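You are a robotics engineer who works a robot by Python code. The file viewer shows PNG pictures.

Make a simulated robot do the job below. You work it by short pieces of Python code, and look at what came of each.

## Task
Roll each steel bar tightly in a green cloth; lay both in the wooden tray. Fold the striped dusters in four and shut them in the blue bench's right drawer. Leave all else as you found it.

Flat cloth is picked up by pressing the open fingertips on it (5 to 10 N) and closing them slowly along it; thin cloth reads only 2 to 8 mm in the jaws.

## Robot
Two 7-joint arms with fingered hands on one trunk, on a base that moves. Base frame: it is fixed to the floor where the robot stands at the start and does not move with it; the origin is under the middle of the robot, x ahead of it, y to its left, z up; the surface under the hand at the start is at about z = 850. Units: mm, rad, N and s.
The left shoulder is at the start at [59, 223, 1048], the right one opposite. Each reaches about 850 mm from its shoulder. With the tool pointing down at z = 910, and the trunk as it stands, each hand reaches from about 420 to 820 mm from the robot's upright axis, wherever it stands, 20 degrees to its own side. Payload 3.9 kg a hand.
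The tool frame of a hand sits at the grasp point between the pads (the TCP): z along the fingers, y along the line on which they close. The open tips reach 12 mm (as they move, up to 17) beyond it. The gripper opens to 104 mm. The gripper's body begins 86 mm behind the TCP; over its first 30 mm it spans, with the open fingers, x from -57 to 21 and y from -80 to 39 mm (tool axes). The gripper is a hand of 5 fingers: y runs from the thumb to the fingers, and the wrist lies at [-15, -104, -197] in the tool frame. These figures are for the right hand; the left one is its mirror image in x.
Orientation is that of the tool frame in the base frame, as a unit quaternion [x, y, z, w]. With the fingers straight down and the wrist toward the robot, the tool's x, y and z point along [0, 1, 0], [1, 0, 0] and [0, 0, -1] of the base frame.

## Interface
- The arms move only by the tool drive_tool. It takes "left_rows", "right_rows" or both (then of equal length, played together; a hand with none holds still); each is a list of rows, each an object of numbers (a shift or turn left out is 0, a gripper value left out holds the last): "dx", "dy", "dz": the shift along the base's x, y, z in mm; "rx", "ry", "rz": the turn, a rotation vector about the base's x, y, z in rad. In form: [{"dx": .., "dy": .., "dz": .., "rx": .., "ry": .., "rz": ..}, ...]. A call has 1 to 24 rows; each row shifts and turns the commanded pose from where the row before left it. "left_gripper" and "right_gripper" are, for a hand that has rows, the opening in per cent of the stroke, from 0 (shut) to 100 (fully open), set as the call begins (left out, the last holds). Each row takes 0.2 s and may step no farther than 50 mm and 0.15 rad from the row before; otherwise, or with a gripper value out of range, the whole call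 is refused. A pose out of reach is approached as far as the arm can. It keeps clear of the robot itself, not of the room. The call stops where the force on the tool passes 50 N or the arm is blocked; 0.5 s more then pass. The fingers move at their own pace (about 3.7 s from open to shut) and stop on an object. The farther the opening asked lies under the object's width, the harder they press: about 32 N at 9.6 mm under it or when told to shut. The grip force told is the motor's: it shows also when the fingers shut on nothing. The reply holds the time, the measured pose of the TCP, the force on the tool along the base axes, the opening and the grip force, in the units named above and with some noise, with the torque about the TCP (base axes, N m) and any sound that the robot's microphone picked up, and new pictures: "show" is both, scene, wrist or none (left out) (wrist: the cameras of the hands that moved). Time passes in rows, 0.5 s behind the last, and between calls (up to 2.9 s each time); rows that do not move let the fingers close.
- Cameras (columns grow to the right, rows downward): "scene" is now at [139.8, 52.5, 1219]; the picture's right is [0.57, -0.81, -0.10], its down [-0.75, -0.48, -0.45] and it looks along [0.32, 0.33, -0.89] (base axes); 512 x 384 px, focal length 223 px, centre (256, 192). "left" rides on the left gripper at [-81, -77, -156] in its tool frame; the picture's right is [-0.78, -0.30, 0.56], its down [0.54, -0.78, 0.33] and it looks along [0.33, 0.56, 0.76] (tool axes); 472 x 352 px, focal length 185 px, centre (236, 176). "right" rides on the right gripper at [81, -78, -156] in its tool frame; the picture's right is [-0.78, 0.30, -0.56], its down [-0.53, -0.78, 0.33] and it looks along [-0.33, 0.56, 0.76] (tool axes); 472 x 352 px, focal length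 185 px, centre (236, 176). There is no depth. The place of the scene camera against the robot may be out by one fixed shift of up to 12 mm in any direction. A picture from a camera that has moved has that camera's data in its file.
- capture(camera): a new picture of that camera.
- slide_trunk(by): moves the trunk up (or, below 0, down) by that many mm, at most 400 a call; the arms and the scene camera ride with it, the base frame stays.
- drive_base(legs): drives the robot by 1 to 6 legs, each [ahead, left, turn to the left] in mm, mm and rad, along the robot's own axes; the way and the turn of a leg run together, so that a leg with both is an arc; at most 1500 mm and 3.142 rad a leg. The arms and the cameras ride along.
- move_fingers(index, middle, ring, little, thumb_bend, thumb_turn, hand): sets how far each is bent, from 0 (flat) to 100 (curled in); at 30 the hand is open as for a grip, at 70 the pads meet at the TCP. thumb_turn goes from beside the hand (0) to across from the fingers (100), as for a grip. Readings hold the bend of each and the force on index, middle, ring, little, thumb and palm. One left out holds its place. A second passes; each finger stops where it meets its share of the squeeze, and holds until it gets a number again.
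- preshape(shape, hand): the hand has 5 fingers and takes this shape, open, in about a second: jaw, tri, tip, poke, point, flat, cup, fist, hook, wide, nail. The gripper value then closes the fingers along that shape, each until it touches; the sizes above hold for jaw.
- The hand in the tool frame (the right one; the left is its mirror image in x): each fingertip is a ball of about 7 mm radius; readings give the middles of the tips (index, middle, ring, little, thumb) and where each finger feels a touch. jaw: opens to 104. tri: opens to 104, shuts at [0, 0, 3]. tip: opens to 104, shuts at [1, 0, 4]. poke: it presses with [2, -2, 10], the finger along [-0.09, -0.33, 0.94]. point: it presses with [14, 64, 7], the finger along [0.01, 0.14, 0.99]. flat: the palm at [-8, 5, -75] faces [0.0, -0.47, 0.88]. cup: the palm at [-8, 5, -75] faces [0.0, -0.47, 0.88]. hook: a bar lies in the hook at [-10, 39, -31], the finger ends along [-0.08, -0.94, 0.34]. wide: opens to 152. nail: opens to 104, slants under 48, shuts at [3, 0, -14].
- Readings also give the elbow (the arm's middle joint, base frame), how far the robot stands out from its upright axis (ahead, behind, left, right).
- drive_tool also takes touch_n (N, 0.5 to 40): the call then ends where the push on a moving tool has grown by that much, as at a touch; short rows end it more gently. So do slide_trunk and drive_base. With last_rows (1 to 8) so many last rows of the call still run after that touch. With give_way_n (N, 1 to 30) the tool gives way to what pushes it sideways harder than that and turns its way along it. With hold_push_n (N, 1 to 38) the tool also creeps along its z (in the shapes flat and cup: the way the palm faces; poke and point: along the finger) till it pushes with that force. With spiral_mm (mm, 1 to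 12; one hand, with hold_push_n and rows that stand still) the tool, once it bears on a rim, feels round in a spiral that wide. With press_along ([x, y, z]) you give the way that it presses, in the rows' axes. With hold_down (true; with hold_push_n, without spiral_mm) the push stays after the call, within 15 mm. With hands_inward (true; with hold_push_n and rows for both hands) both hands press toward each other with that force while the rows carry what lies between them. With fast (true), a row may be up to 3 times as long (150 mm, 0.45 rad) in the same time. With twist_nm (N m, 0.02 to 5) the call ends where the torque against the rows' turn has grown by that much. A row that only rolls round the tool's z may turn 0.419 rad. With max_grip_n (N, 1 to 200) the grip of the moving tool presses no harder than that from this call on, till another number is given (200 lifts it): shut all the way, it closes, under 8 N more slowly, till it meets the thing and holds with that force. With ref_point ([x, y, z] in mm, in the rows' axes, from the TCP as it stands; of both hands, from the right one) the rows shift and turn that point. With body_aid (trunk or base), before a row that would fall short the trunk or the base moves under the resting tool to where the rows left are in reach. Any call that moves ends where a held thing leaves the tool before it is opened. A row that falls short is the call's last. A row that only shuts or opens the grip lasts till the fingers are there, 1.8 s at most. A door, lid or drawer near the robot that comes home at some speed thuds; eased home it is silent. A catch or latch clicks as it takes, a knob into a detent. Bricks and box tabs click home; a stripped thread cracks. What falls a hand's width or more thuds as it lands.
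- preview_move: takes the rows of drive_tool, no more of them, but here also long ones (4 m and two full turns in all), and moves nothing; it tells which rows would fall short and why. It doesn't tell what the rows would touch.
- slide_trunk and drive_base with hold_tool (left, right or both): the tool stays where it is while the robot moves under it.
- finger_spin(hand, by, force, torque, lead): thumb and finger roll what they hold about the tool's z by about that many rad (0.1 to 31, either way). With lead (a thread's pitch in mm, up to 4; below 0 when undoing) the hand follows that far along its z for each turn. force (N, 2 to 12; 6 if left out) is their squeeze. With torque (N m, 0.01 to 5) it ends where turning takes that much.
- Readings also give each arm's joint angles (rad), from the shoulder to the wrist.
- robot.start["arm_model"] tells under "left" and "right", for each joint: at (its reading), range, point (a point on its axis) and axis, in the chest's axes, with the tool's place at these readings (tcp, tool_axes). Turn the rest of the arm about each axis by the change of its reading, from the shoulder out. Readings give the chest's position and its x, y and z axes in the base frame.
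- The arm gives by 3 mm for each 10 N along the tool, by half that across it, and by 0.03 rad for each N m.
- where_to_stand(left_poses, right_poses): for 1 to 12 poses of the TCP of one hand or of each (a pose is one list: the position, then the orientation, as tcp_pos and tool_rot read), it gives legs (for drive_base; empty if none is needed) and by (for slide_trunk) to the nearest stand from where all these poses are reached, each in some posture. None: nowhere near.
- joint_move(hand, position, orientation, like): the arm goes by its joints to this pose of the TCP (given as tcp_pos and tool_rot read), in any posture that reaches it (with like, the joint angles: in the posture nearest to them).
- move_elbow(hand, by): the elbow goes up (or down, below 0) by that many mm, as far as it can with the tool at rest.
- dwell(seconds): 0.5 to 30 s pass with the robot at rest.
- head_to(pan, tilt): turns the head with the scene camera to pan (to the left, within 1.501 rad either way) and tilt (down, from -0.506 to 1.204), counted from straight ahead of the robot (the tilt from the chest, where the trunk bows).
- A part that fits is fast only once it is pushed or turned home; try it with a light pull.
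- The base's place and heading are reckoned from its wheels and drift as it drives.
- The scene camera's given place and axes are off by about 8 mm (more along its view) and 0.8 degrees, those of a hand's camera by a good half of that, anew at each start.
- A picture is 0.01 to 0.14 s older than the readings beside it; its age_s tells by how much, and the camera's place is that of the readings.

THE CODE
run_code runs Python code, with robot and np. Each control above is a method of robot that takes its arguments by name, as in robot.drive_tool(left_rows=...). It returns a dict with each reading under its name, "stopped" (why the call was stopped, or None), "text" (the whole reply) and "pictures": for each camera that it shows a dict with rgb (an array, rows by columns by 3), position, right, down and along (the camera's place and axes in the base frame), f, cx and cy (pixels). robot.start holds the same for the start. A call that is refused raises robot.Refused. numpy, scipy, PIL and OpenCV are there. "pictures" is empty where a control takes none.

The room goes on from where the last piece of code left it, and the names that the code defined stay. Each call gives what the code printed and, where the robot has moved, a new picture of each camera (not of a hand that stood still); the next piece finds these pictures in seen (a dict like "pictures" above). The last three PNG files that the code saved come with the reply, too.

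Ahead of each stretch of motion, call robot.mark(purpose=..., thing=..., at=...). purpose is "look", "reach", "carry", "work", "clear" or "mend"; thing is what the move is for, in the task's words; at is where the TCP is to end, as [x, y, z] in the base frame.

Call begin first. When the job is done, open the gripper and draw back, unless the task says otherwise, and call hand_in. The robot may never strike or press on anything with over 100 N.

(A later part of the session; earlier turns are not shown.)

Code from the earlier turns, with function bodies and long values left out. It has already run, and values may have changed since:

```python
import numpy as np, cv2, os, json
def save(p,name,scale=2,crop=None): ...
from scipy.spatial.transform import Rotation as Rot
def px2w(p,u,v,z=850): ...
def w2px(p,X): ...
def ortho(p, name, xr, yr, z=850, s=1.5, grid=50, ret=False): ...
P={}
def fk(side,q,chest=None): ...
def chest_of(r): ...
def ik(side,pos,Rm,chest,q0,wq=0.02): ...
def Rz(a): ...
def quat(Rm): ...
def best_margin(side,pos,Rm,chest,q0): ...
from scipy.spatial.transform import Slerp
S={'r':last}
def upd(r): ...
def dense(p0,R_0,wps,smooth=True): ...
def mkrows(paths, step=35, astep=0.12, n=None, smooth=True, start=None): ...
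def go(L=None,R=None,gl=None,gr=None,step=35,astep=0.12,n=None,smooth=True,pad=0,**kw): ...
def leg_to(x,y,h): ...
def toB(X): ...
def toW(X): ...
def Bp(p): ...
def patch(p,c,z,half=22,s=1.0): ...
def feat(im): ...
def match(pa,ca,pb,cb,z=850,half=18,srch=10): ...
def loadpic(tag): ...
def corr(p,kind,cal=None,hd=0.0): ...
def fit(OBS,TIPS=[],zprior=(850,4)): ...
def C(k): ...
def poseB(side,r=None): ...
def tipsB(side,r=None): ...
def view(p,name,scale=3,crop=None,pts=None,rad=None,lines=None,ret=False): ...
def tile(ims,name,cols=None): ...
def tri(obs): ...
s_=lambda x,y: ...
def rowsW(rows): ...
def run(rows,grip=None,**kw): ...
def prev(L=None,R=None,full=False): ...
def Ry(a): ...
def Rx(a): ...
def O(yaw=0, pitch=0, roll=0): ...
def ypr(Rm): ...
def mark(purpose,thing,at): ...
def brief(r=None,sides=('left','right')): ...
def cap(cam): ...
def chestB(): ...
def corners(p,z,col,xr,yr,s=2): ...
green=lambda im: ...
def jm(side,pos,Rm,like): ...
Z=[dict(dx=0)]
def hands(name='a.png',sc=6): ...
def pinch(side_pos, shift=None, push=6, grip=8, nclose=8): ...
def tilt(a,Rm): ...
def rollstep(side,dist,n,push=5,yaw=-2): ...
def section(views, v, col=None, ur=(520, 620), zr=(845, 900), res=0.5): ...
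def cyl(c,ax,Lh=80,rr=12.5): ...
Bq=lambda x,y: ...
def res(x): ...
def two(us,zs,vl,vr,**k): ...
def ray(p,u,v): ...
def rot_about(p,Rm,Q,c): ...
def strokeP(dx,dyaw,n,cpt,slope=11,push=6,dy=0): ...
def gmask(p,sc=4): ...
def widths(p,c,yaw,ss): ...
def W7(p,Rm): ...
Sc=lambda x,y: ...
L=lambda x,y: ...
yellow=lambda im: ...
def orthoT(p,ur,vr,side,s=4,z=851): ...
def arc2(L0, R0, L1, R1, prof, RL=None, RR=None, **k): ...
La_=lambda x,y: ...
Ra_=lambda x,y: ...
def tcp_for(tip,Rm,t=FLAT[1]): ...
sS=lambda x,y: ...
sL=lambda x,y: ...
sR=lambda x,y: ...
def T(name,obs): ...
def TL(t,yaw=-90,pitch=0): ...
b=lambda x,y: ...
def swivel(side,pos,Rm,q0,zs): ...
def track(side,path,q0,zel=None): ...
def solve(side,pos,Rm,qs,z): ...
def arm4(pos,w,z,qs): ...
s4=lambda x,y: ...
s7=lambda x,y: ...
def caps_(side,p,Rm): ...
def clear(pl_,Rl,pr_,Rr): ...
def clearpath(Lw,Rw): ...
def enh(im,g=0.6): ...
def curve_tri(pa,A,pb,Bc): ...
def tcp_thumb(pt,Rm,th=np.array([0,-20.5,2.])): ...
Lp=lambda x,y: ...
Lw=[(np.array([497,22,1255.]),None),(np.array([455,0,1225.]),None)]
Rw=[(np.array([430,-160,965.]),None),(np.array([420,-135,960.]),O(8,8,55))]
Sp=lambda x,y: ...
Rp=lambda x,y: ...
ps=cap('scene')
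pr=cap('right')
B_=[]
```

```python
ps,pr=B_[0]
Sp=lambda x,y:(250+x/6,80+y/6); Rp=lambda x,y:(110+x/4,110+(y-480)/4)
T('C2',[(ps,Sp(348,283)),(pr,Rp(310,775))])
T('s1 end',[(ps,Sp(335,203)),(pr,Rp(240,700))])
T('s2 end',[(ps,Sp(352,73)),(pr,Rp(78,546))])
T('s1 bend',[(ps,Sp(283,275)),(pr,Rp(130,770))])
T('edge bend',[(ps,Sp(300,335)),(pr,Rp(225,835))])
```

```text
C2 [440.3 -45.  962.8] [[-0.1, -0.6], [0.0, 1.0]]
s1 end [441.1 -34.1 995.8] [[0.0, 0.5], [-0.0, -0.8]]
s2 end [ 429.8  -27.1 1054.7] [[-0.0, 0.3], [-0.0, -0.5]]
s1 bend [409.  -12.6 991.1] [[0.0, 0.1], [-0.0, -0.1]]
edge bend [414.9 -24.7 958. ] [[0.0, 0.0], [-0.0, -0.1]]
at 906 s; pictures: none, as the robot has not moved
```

```python
Rr=O(35,0,55)
Rw=[(np.array([450,-102,980.]),O(22,4,55)),(np.array([459,-63,985.]),Rr),(np.array([432,-31,980.]),Rr)]
pL,RL=poseB('left',S['r']); clearpath([(pL,RL)]*3,Rw)
prev(R=Rw)
mark('reach','white and blue striped duster',[432,-31,980])
go(R=Rw,gr=44,step=16,astep=0.09,pad=2)
brief(sides=['right']); print(tipsB('right').round())
ps=cap('scene'); pr=cap('right')
tile([enh(view(ps,None,10,crop=(255,75,351,171),ret=True),1.2),enh(view(pr,None,7,crop=(160,140,297,277),ret=True),.9)],'a_o.png',2)
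```

```text
clear [(np.float64(145.6), 4, 0), (np.float64(114.6), 4, 0), (np.float64(88.3), 4, 0)]
PREV: every row is in reach
t 907.9 stopped: None
  right [432.4 -31.2 980. ] [35.1 -0.1 55. ] F [-0.2  0.   0.2] gap 44.5 grip 0.0 ff [0.1, 0.0, 0.1, 0.0, 0.1, 0.0] elb [ 181. -307.  950.] m 0.57 j6
[[453.  -8. 984.]
 [458. -16. 970.]
 [461. -85. 991.]
 [467. -95. 985.]
 [407. -47. 979.]]
at 909 s; pictures: scene, right, a_o.png
```

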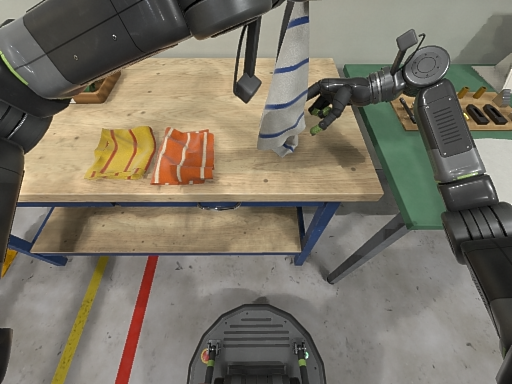

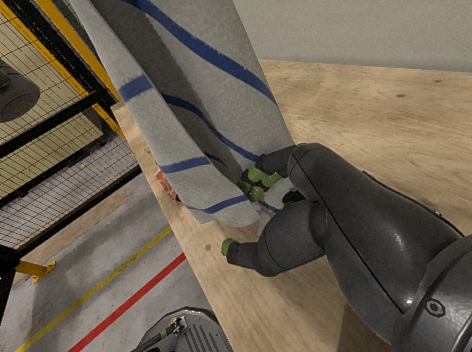

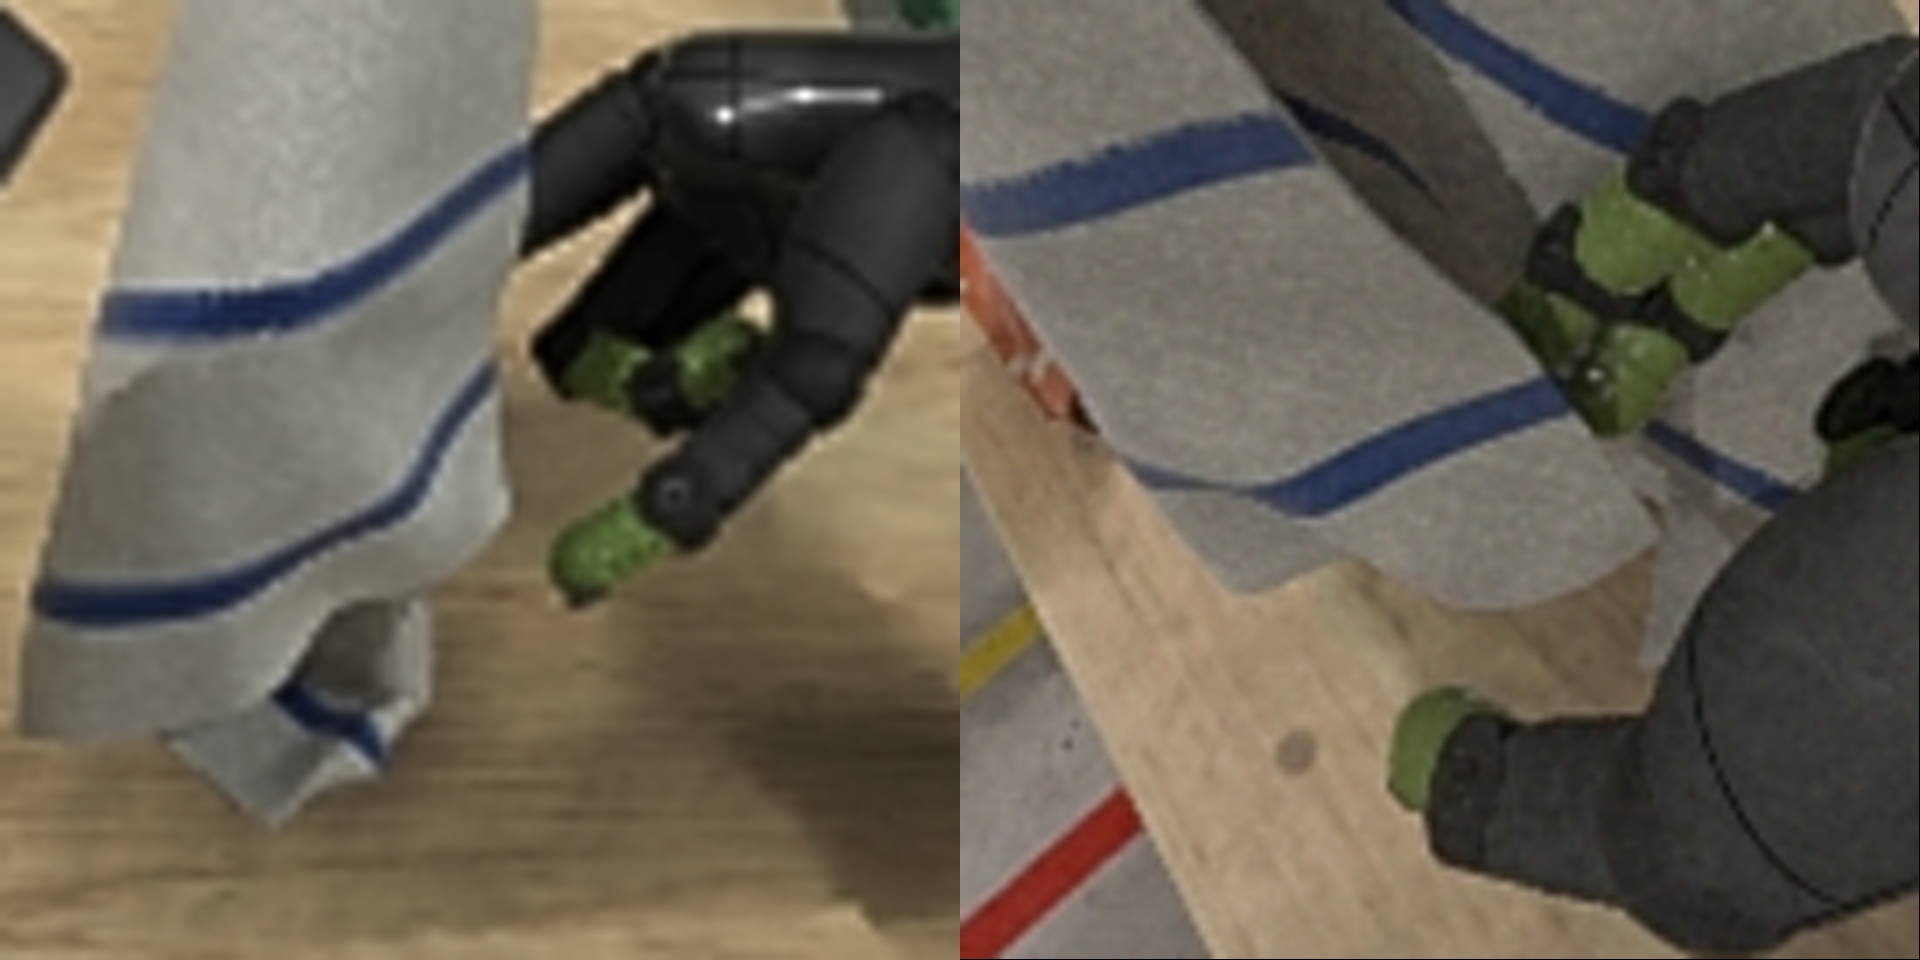

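```python
run({'right':[dict(dx=-1,dy=1,dz=-0.5)]*2+Z*8},{'right':0},max_grip_n=11)
brief(sides=['right']); print(S['r']['right_fingertips'])
ps=cap('scene'); pr=cap('right')
tile([enh(view(ps,None,10,crop=(255,75,351,171),ret=True),1.2),enh(view(pr,None,7,crop=(160,140,297,277),ret=True),.9)],'a_o.png',2)
```

```text
t 911.9 stopped: None
  right [430.3 -28.7 979.2] [35.1 -0.1 55. ] F [-0.1  0.   0.7] gap 0.0 grip 10.8 ff [0.0, 0.1, 0.1, 0.0, 0.0, 0.0] elb [ 180. -307.  949.] m 0.58 j6
[[9.6, 1.3, 4.3], [-8.2, 0.4, 4.0], [-25.1, -7.4, -60.2], [-35.8, -6.8, -66.5], [1.6, -8.6, 3.7]]
at 913 s; pictures: scene, right, a_o.png
```

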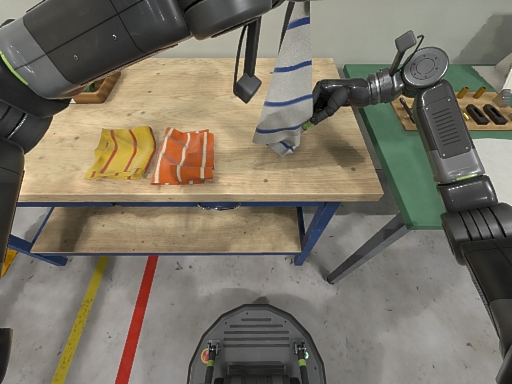

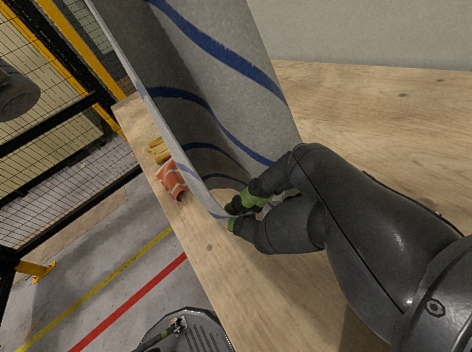

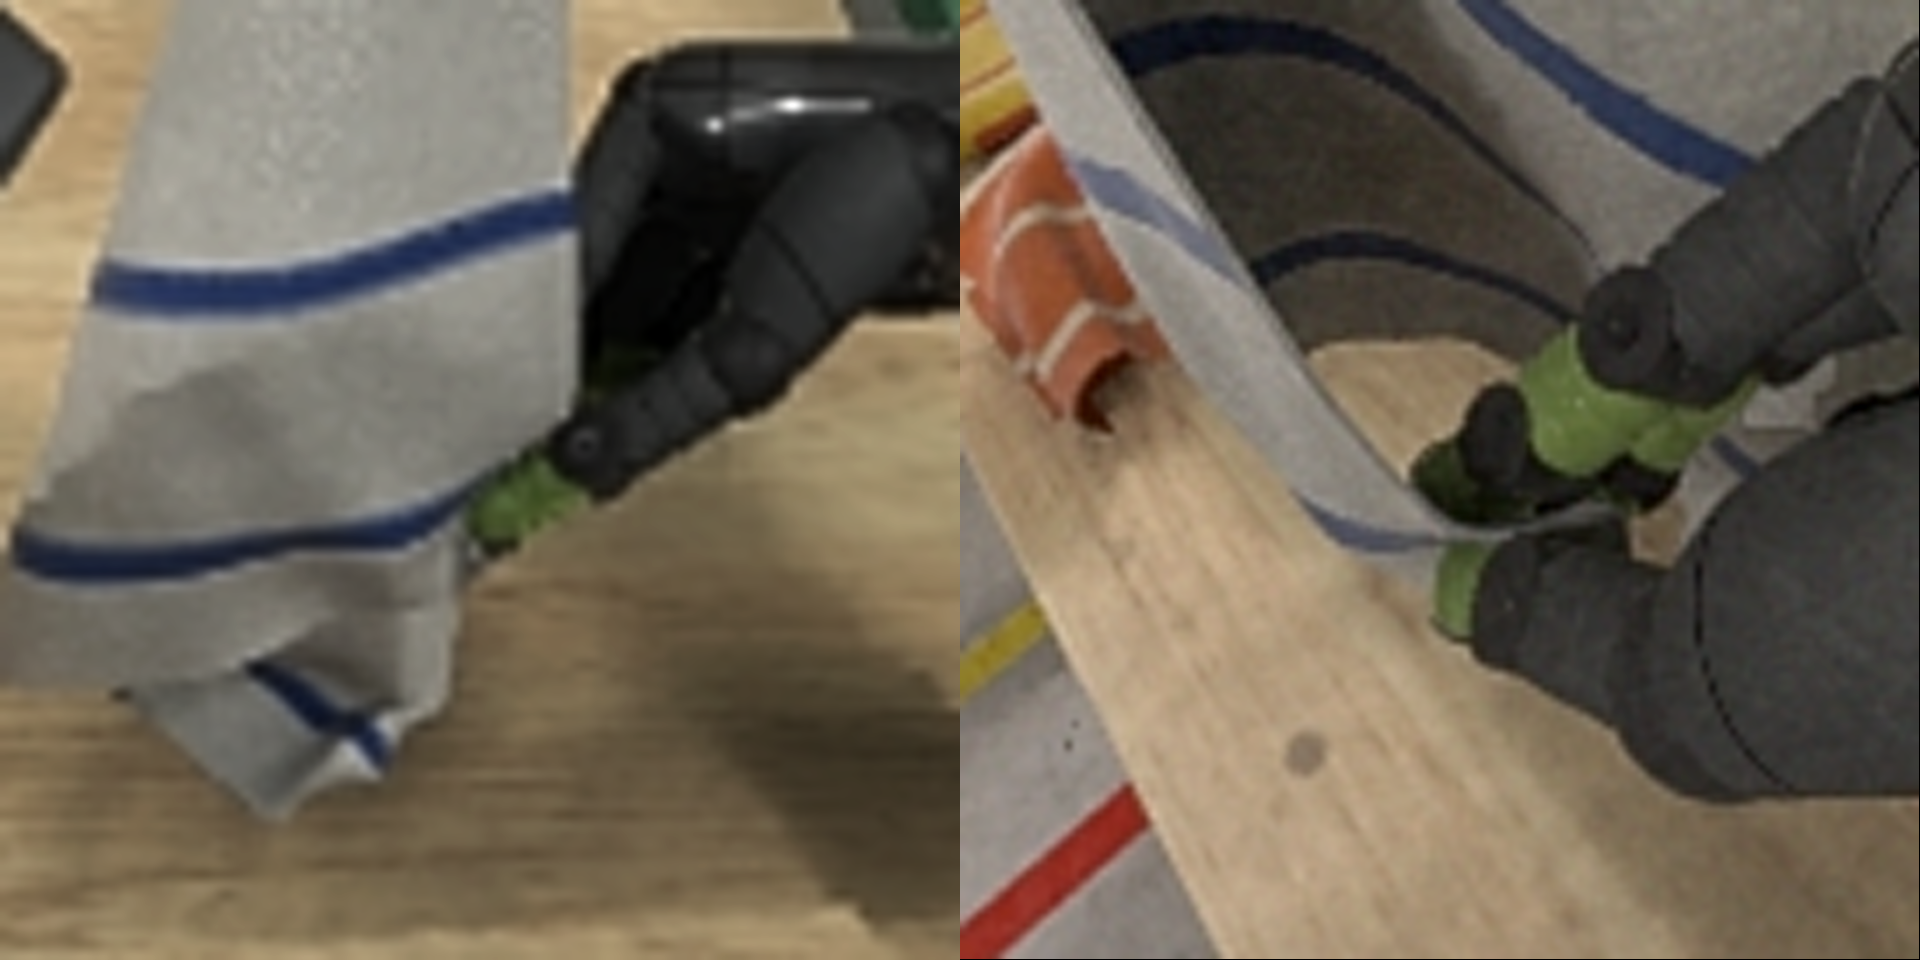

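```python
pL,RL=poseB('left',S['r']); pR,RR=poseB('right',S['r'])
RLf=O(0,30,8); RRf=O(3,30,-5)
sl=Slerp([0,1],Rot.from_matrix([RL,RLf])); sr=Slerp([0,1],Rot.from_matrix([RR,RRf]))
Lw=[];Rw=[]
for t,th in [(0.25,29),(0.5,50),(0.75,70),(1,90)]:
    s,c=np.sin(np.radians(th)),np.cos(np.radians(th))
    l=np.array([456-26*t,95*t,1225+5*t]); du=-26*(1-t); rad=np.sqrt(242**2-du**2)
    Lw.append((l,sl(t).as_matrix())); Rw.append((l+[du,-rad*s,-rad*c],sr(t).as_matrix()))
clearpath(Lw,Rw); prev(L=Lw,R=Rw)
print([np.round(w[0]) for w in Rw])
```

```text
clear [(np.float64(87.1), 4, 0), (np.float64(112.5), 4, 0), (np.float64(69.7), 0, 0), (np.float64(10.0), 0, 0)]
PREV: every row is in reach
[array([ 430.,  -93., 1015.]), array([ 430., -138., 1072.]), array([ 430., -156., 1146.]), array([ 430., -147., 1230.])]
at 913 s; pictures: scene
```

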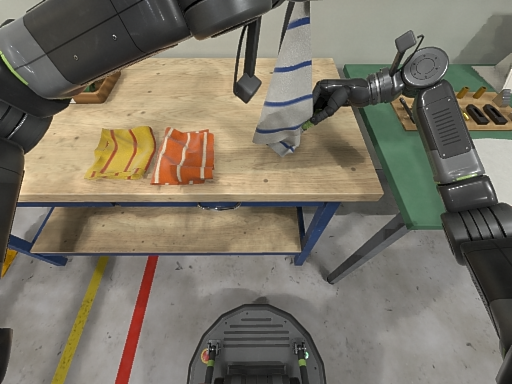

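```python
RLf=O(-6,32,0); RRf=O(8,32,0)
sl=Slerp([0,1],Rot.from_matrix([RL,RLf])); sr=Slerp([0,1],Rot.from_matrix([RR,RRf]))
Lw=[(w[0],sl(t).as_matrix()) for w,t in zip(Lw,(.25,.5,.75,1))]; Rw=[(w[0],sr(t).as_matrix()) for w,t in zip(Rw,(.25,.5,.75,1))]
clearpath(Lw,Rw); prev(L=Lw,R=Rw)
mark('work','white and blue striped duster',[430,-147,1230])
go(L=Lw,R=Rw,step=20,astep=0.1,pad=3)
brief(); print(S['r']['left_fingertips'],S['r']['right_fingertips'])
ps=cap('scene'); pl=cap('left'); pr=cap('right')
view(ps,'a_s.png',3,crop=(100,0,512,260))
tile([view(pl,None,2,ret=True),view(pr,None,2,ret=True)],'a_lr.png',2)
```

```text
clear [(np.float64(87.1), 4, 0), (np.float64(122.2), 4, 0), (np.float64(119.2), 0, 0), (np.float64(73.5), 0, 0)]
PREV: every row is in reach
t 917.1 stopped: None
  left [ 430.    94.3 1230.4] [-6.1 31.6  0.4] F [ 0.3 -0.3 -0.5] gap 0.0 grip 11.1 ff [0.0, 0.1, 0.0, 0.0, 0.0, 0.1] elb [ 262.  357. 1145.] m 0.13 j6
  right [ 430.1 -147.9 1230.1] [ 8.2 31.9  0.2] F [ 0.2  0.4 -0.3] gap 0.0 grip 11.7 ff [0.1, 0.0, 0.0, 0.1, 0.0, 0.1] elb [ 184. -370. 1107.] m 0.37 j6
[[-8.6, 1.4, 4.5], [9.2, -0.4, 4.4], [24.6, -5.1, -65.2], [38.1, -4.8, -70.4], [-0.3, -7.1, 3.5]] [[10.9, 0.9, 4.4], [-8.0, 0.5, 4.5], [-24.9, -5.0, -64.9], [-36.6, -5.1, -70.2], [0.9, -7.9, 3.2]]
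at 919 s; pictures: scene, right, left, a_s.png, a_lr.png
```

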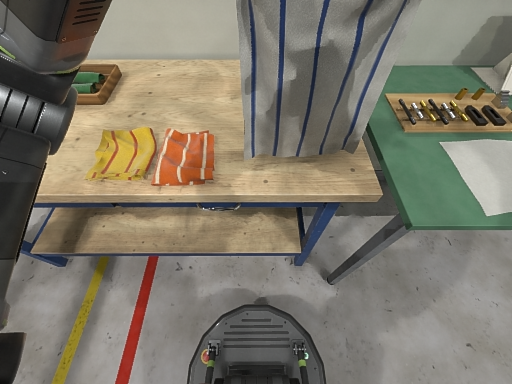

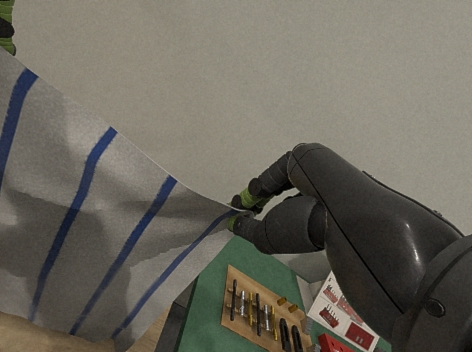

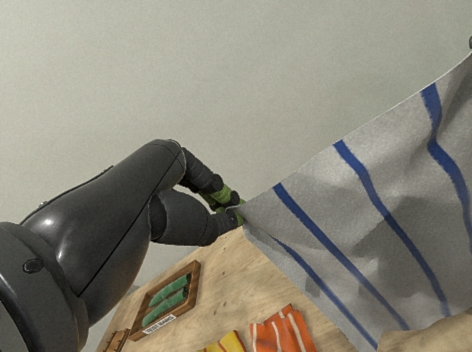

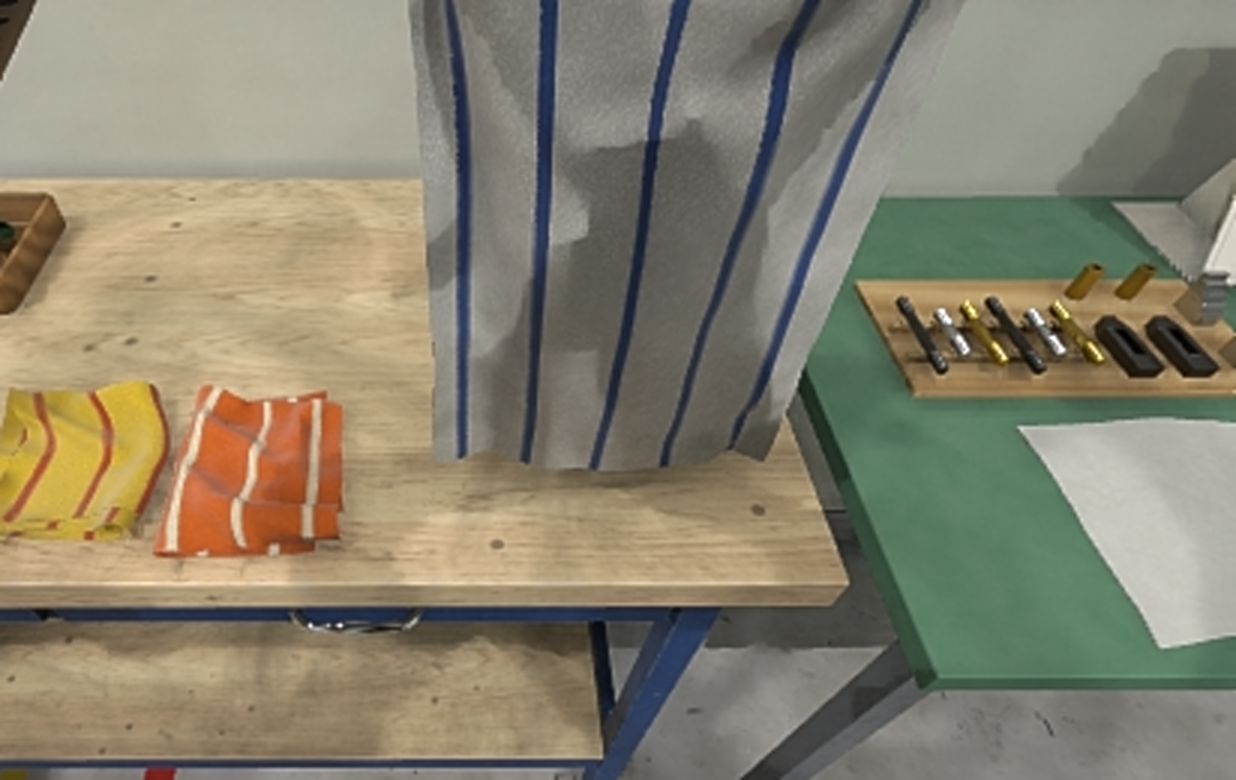

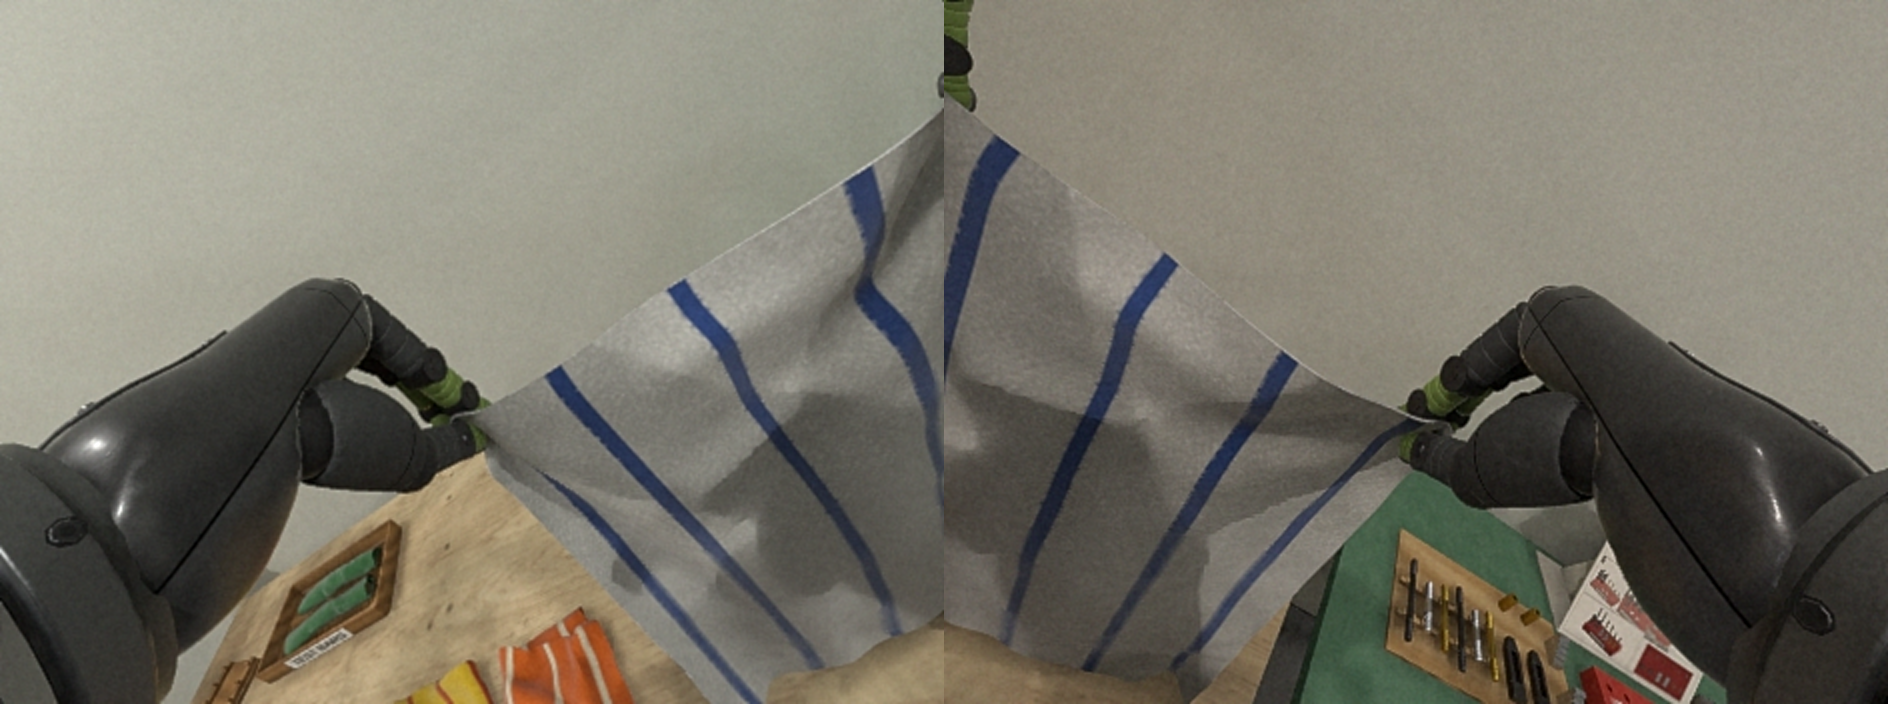

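```python
T('s2',[(ps,(276,154.3)),(pl,(410,334))])
T('s3',[(ps,(298.3,156.7)),(pl,(448.5,318)),(pr,(32,322.5))])
T('s4',[(ps,(321.7,155.7)),(pr,(72,334))])
T('s5',[(ps,(344,149.7)),(pr,(115.5,334))])
T('top s3',[(pl,(429,87)),(pr,((1172-944)/2,129))])
for z in (875,885): print(px2w(ps,245,154,z).round(),px2w(ps,355.3,153.7,z).round())
Lw=[(np.array([350,94,1225.]),O(-15,22)),(np.array([300,94,1200.]),O(-20,12)),(np.array([298,94,1140.]),O(-20,10))]
Rw=[(np.array([350,-150,1225.]),O(12,22)),(np.array([300,-150,1200.]),O(15,12)),(np.array([298,-150,1140.]),O(15,10))]
clearpath(Lw,Rw); prev(L=Lw,R=Rw)
```

```text
s2 [408.3  27.5 909. ] [[-0.5, -0.1], [1.1, -0.1]]
s3 [418.  -31.4 887.8] [[-0.5, 0.4], [1.7, -1.7], [-1.6, -0.6]]
s4 [422.6 -91.1 889.2] [[-0.6, -0.3], [0.3, 1.1]]
s5 [ 442.8 -150.7  890.8] [[-1.0, -0.5], [0.6, 1.8]]
top s3 [ 360.8  -43.1 1266.6] [[-2.8, -3.0], [-2.5, 2.6]]
[441. 104. 875.] [ 442. -188.  875.]
[432. 103. 885.] [ 432. -182.  885.]
clear [(np.float64(74.0), 0, 0), (np.float64(103.6), 0, 0), (np.float64(108.1), 0, 0)]
PREV: every row is in reach
at 922 s; pictures: scene
```

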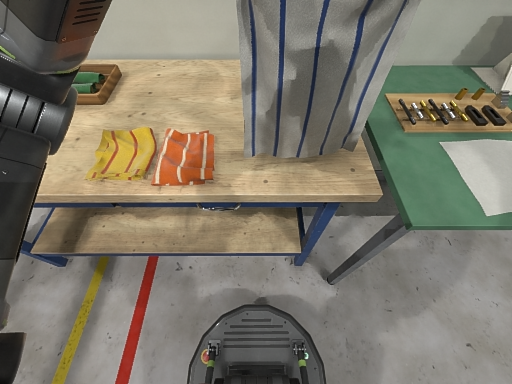

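```python
brief()
print(Lw, Rw)
p=cap('scene'); view(p,'s0.png',2)
```

```text
t 917.1 stopped: None
  left [ 430.    94.3 1230.4] [-6.1 31.6  0.4] F [ 0.3 -0.3 -0.5] gap 0.0 grip 11.1 ff [0.0, 0.1, 0.0, 0.0, 0.0, 0.1] elb [ 262.  357. 1145.] m 0.13 j6
  right [ 430.1 -147.9 1230.1] [ 8.2 31.9  0.2] F [ 0.2  0.4 -0.3] gap 0.0 grip 11.7 ff [0.1, 0.0, 0.0, 0.1, 0.0, 0.1] elb [ 184. -370. 1107.] m 0.37 j6
[(array([ 350.,   94., 1225.]), array([[ 0.25881905,  0.89559083,  0.36184218],
       [ 0.96592583, -0.23997284, -0.09695532],
       [ 0.        ,  0.37460659, -0.92718385]])), (array([ 300.,   94., 1200.]), array([[ 0.34202014,  0.91915808,  0.19537308],
       [ 0.93969262, -0.33454618, -0.07110999],
       [ 0.        ,  0.20791169, -0.9781476 ]])), (array([ 298.,   94., 1140.]), array([[ 0.34202014,  0.92541658,  0.16317591],
       [ 0.93969262, -0.33682409, -0.05939117],
       [ 0.        ,  0.17364818, -0.98480775]]))] [(array([ 350., -150., 1225.]), array([[-0.20791169,  0.90692266,  0.36642054],
       [ 0.9781476 ,  0.19277236,  0.07788509],
       [ 0.        ,  0.37460659, -0.92718385]])), (array([ 300., -150., 1200.]), array([[-0.25881905,  0.94481803,  0.20082727],
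       [ 0.96592583,  0.25316323,  0.05381151],
       [ 0.        ,  0.20791169, -0.9781476 ]])), (array([ 298., -150., 1140.]), array([[-0.25881905,  0.95125124,  0.16773126],
       [ 0.96592583,  0.254887  ,  0.04494346],
       [ 0.        ,  0.17364818, -0.98480775]]))]
at 922 s; pictures: s0.png
```

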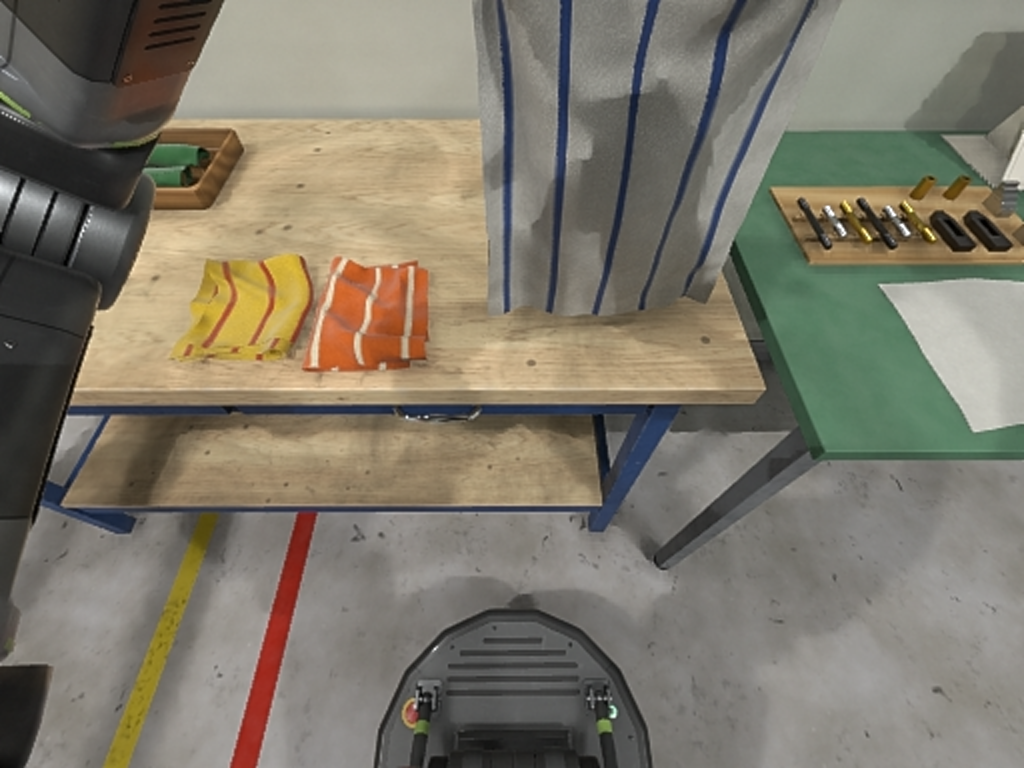

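```python
Lw=[((350,94,1225),O(-15,22)),((303,94,1200),O(-20,12)),((300,94,1150),O(-20,10)),((335,94,1138),O(-18,14)),((400,94,1085),O(-12,25))]
Rw=[((350,-149,1225),O(12,22)),((303,-149,1200),O(15,12)),((300,-149,1150),O(15,10)),((335,-149,1138),O(14,14)),((400,-149,1085),O(10,25))]
prev(L=Lw,R=Rw); clearpath(Lw,Rw)
```

```text
PREV: every row is in reach
clear [(np.float64(74.0), 0, 0), (np.float64(102.6), 0, 0), (np.float64(107.1), 0, 0), (np.float64(105.9), 0, 0), (np.float64(92.1), 0, 0)]
at 922 s; pictures: scene
```

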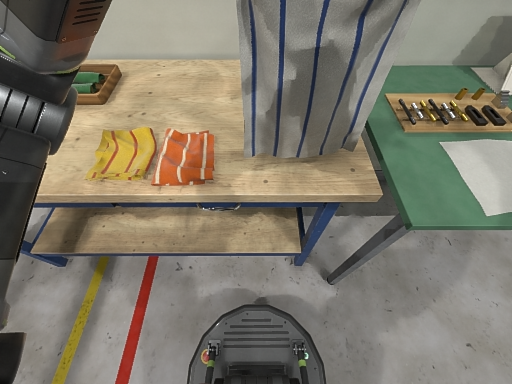

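```python
mark('work','blue-striped duster: first fold',(400,94,1085))
go(L=Lw[:3],R=Rw[:3],step=28)
brief()
p=cap('scene'); P['b1']=p; view(p,'s0.png',2)
```

```text
t 923.6 stopped: None
  left [ 300.2   94.4 1151. ] [-19.8  10.4  -0.1] F [ 1.  -0.1 -0.4] gap 0.0 grip 10.9 ff [0.0, 0.0, 0.1, 0.0, 0.1, 0.0] elb [ 223.  434. 1213.] m 0.28 j6
  right [ 299.8 -148.  1150.1] [14.9 10.5 -0.2] F [-0.2  0.1  0.3] gap 0.0 grip 10.6 ff [0.1, 0.0, 0.0, 0.0, 0.1, 0.1] elb [ 105. -432. 1147.] m 0.28 j4
at 924 s; pictures: scene, right, left, s0.png
```

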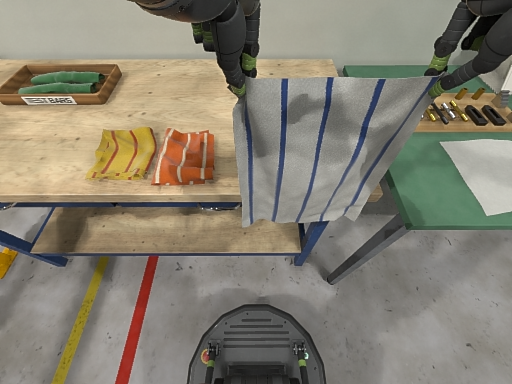

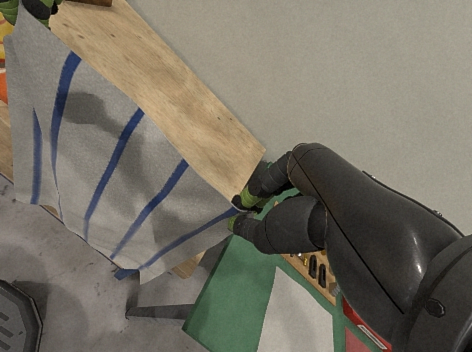

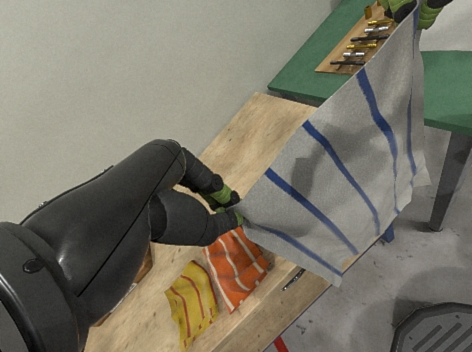

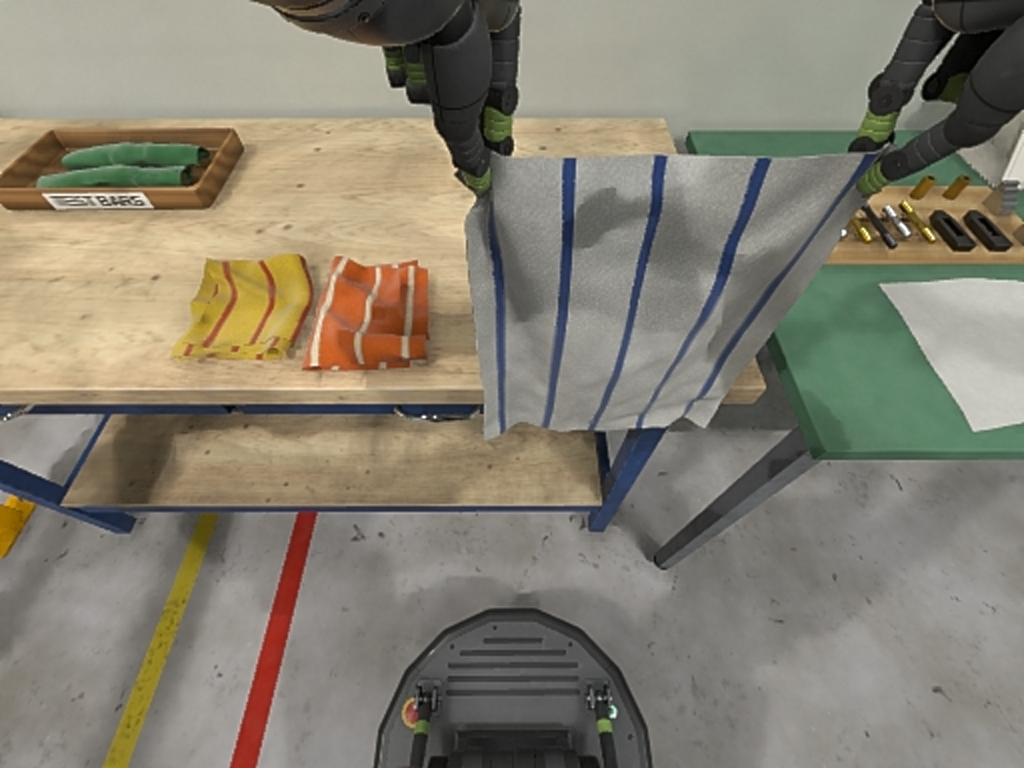

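```python
Lw=[((335,94,1138),O(-18,14)),((400,94,1085),O(-12,25)),((450,94,1040),O(-8,33))]
Rw=[((335,-149,1138),O(14,14)),((400,-149,1085),O(10,25)),((450,-149,1040),O(8,33))]
prev(L=Lw,R=Rw); clearpath(Lw,Rw)
mark('work','blue-striped duster: first fold',(450,94,1040))
go(L=Lw,R=Rw,step=20)
brief()
p=cap('scene'); P['b2']=p; view(p,'s0.png',2)
```

```text
PREV: every row is in reach
clear [(np.float64(105.9), 0, 0), (np.float64(92.1), 0, 0), (np.float64(80.4), 0, 0)]
t 927.9 stopped: None
  left [ 450.    94.3 1039.1] [-8.3 33.   0. ] F [ 0.4  0.3 -0.6] gap 0.0 grip 10.6 ff [0.1, 0.1, 0.0, 0.0, 0.1, 0.1] elb [ 237.  439. 1114.] m 0.44 j4
  right [ 450.7 -149.4 1039.5] [ 7.7 32.6  0.1] F [-0.   0.3 -0.1] gap 0.0 grip 11.3 ff [0.1, 0.0, 0.0, 0.1, 0.0, 0.0] elb [  99. -433. 1063.] m 0.31 j4
at 928 s; pictures: scene, right, left, s0.png
```

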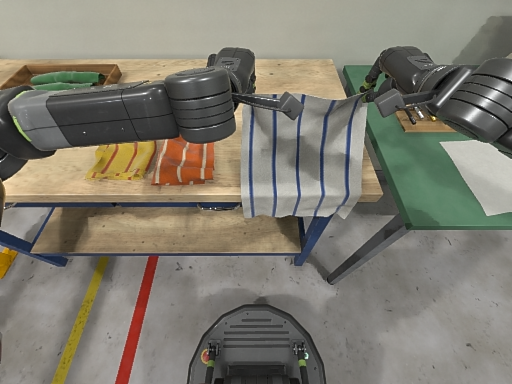

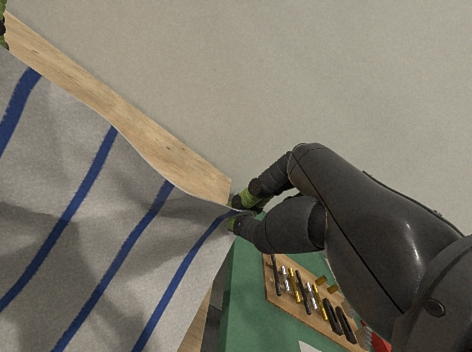

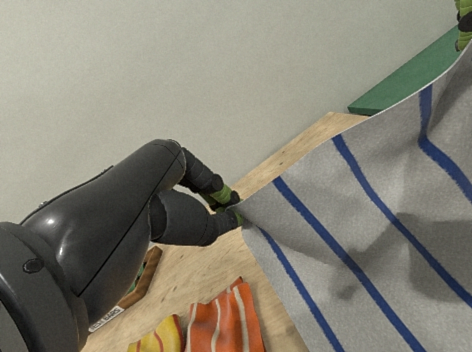

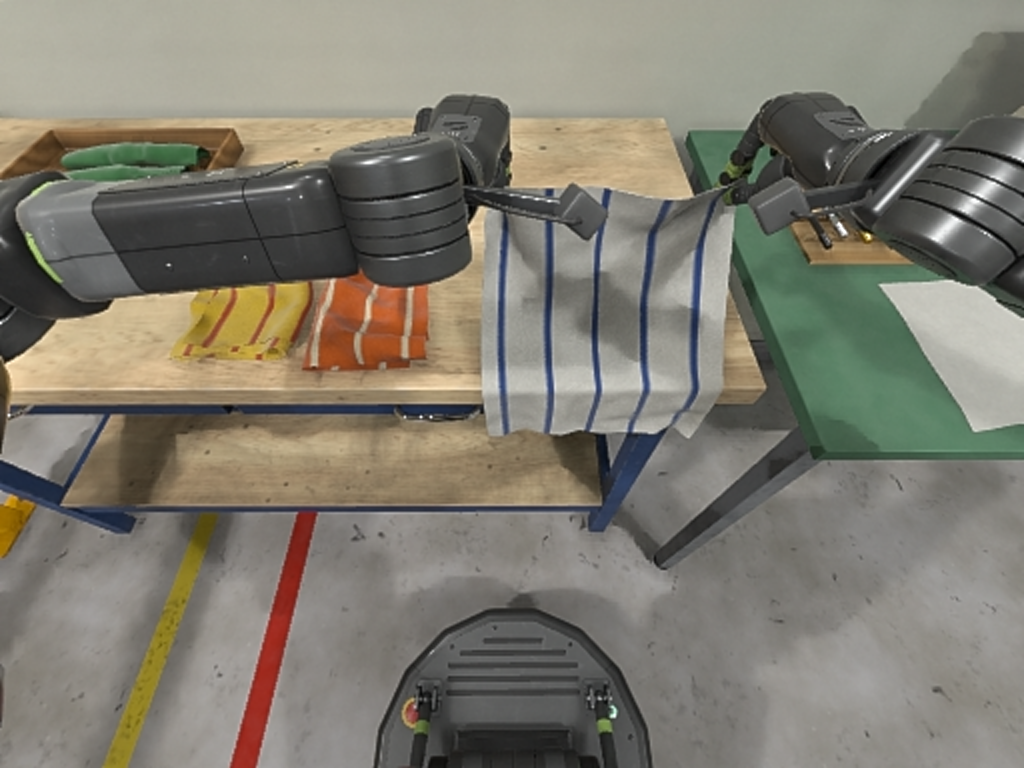

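```python
p=P['b2']
def atU(p,x,y,u):
    o,d=ray(p,x,y) if isinstance(ray(p,x,y),tuple) else (np.array(p['position']),ray(p,x,y))
    t=(u-o[0])/d[0]; return o+t*d
print(p['position'])
for (x,y) in [(487/2,437/2),(547/2,433/2),(588/2,431/2),(632/2,433/2),(690/2,437/2)]:
    print([atU(p,x,y,u).round(0) for u in (295,305,315)], px2w(p,x,y,850).round(0))
view(p,'s0.png',5,crop=(220,80,400,240))
```

```text
[  29.93844515   76.02445757 1310.44594584]
[array([295., 108., 787.]), array([305., 109., 767.]), array([315., 110., 748.])] [263. 104. 850.]
[array([295.,  30., 798.]), array([305.,  29., 779.]), array([315.,  27., 759.])] [268.  35. 850.]
[array([295., -22., 803.]), array([305., -25., 784.]), array([315., -29., 765.])] [271. -13. 850.]
[array([295., -79., 798.]), array([305., -85., 778.]), array([315., -91., 759.])] [268. -63. 850.]
[array([ 295., -158.,  786.]), array([ 305., -166.,  766.]), array([ 315., -175.,  747.])] [ 263. -129.  850.]
at 928 s; pictures: s0.png
```

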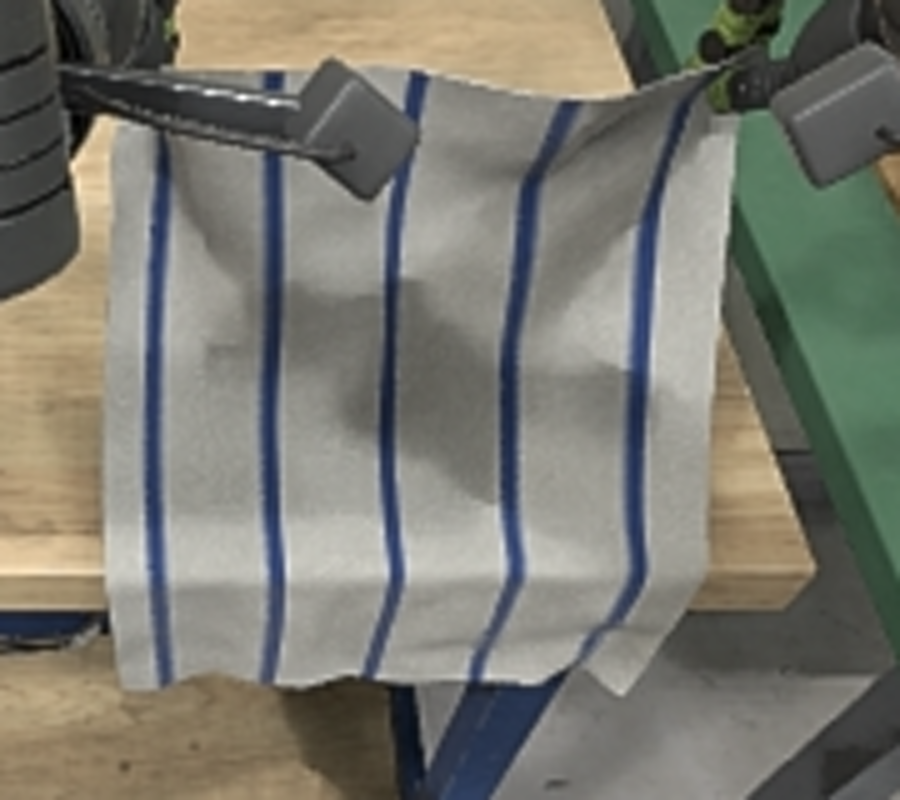

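```python
Lw=[((515,94,1025),O(-6,38))]
Rw=[((515,-149,1025),O(6,38))]
prev(L=Lw,R=Rw); clearpath(Lw,Rw)
mark('work','blue-striped duster: first fold',(515,94,1025))
go(L=Lw,R=Rw,step=14)
brief()
p=cap('scene'); P['b3']=p; view(p,'s0.png',5,crop=(220,80,400,240))
```

```text
PREV: every row is in reach
clear [(np.float64(70.8), 0, 0)]
t 929.7 stopped: None
  left [ 514.3   94.3 1025.5] [-5.8 37.9  0.3] F [ 0.6  0.6 -0.6] gap 0.0 grip 11.1 ff [0.0, 0.1, 0.0, 0.0, 0.0, 0.0] elb [ 243.  425. 1099.] m 0.64 j4
  right [ 514.4 -148.5 1025.4] [ 6.3 37.9 -0.4] F [ 0.2 -0.   0. ] gap 0.0 grip 10.3 ff [0.1, 0.1, 0.1, 0.0, 0.1, 0.0] elb [ 127. -411. 1043.] m 0.50 j4
at 930 s; pictures: scene, right, left, s0.png
```

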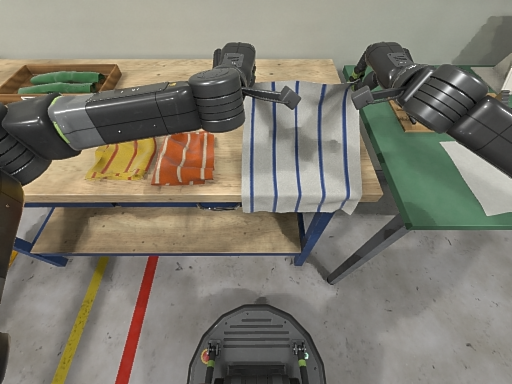

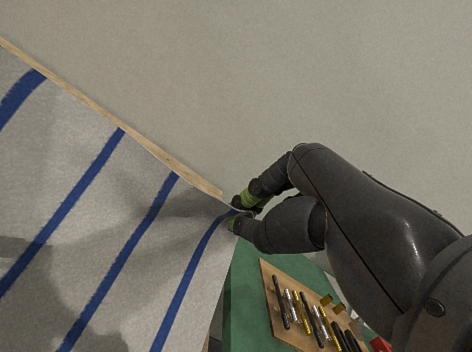

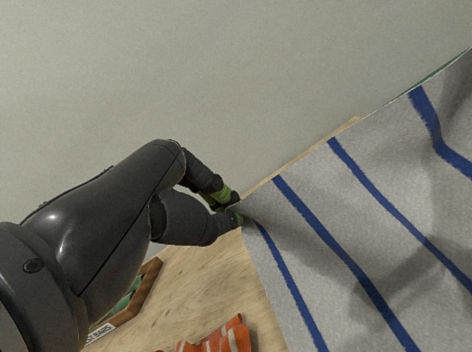

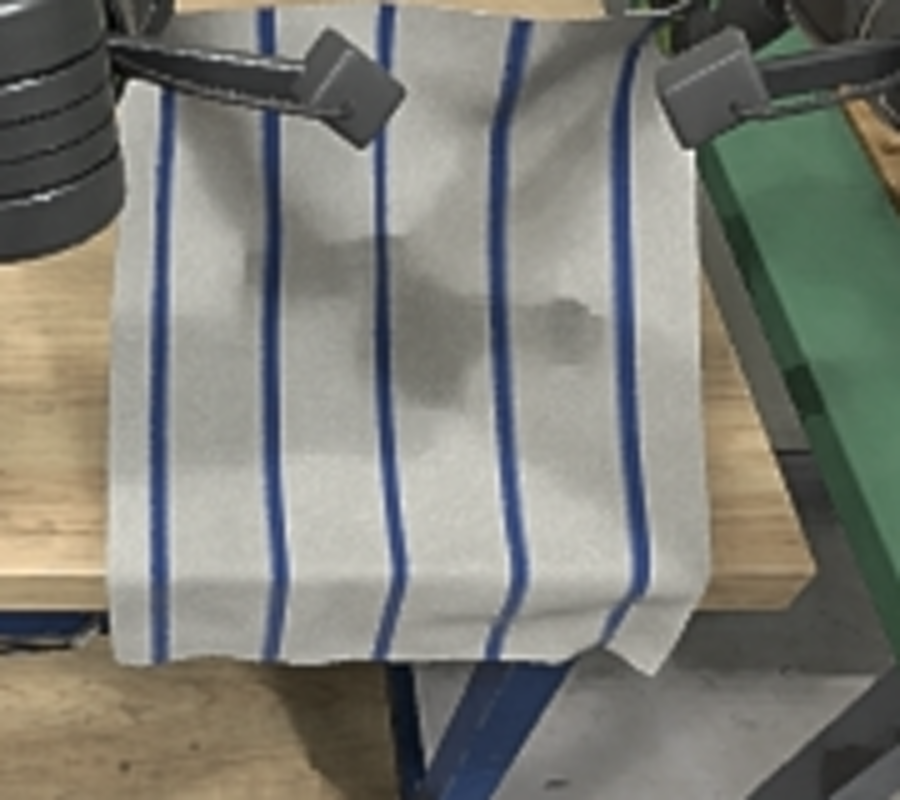

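```python
Lw=[((552,94,1017),O(-6,41))]
Rw=[((552,-149,1017),O(6,41))]
prev(L=Lw,R=Rw)
mark('work','blue-striped duster: first fold',(552,94,1017))
go(L=Lw,R=Rw,step=12)
brief()
p=cap('scene'); P['b4']=p; view(p,'s0.png',5,crop=(220,80,400,240))
```

```text
PREV: every row is in reach
t 932.0 stopped: None
  left [ 552.1   93.8 1016.4] [-6.2 40.9 -0.3] F [ 0.3  0.1 -0.6] gap 0.0 grip 10.7 ff [0.0, 0.0, 0.1, 0.0, 0.1, 0.0] elb [ 245.  419. 1090.] m 0.77 j4
  right [ 552.3 -148.8 1016.6] [ 6.1 41.  -0.1] F [ 0.2  0.4 -0.3] gap 0.0 grip 10.8 ff [0.0, 0.0, 0.0, 0.0, 0.1, 0.0] elb [ 140. -397. 1029.] m 0.63 j4
at 933 s; pictures: scene, right, left, s0.png
```

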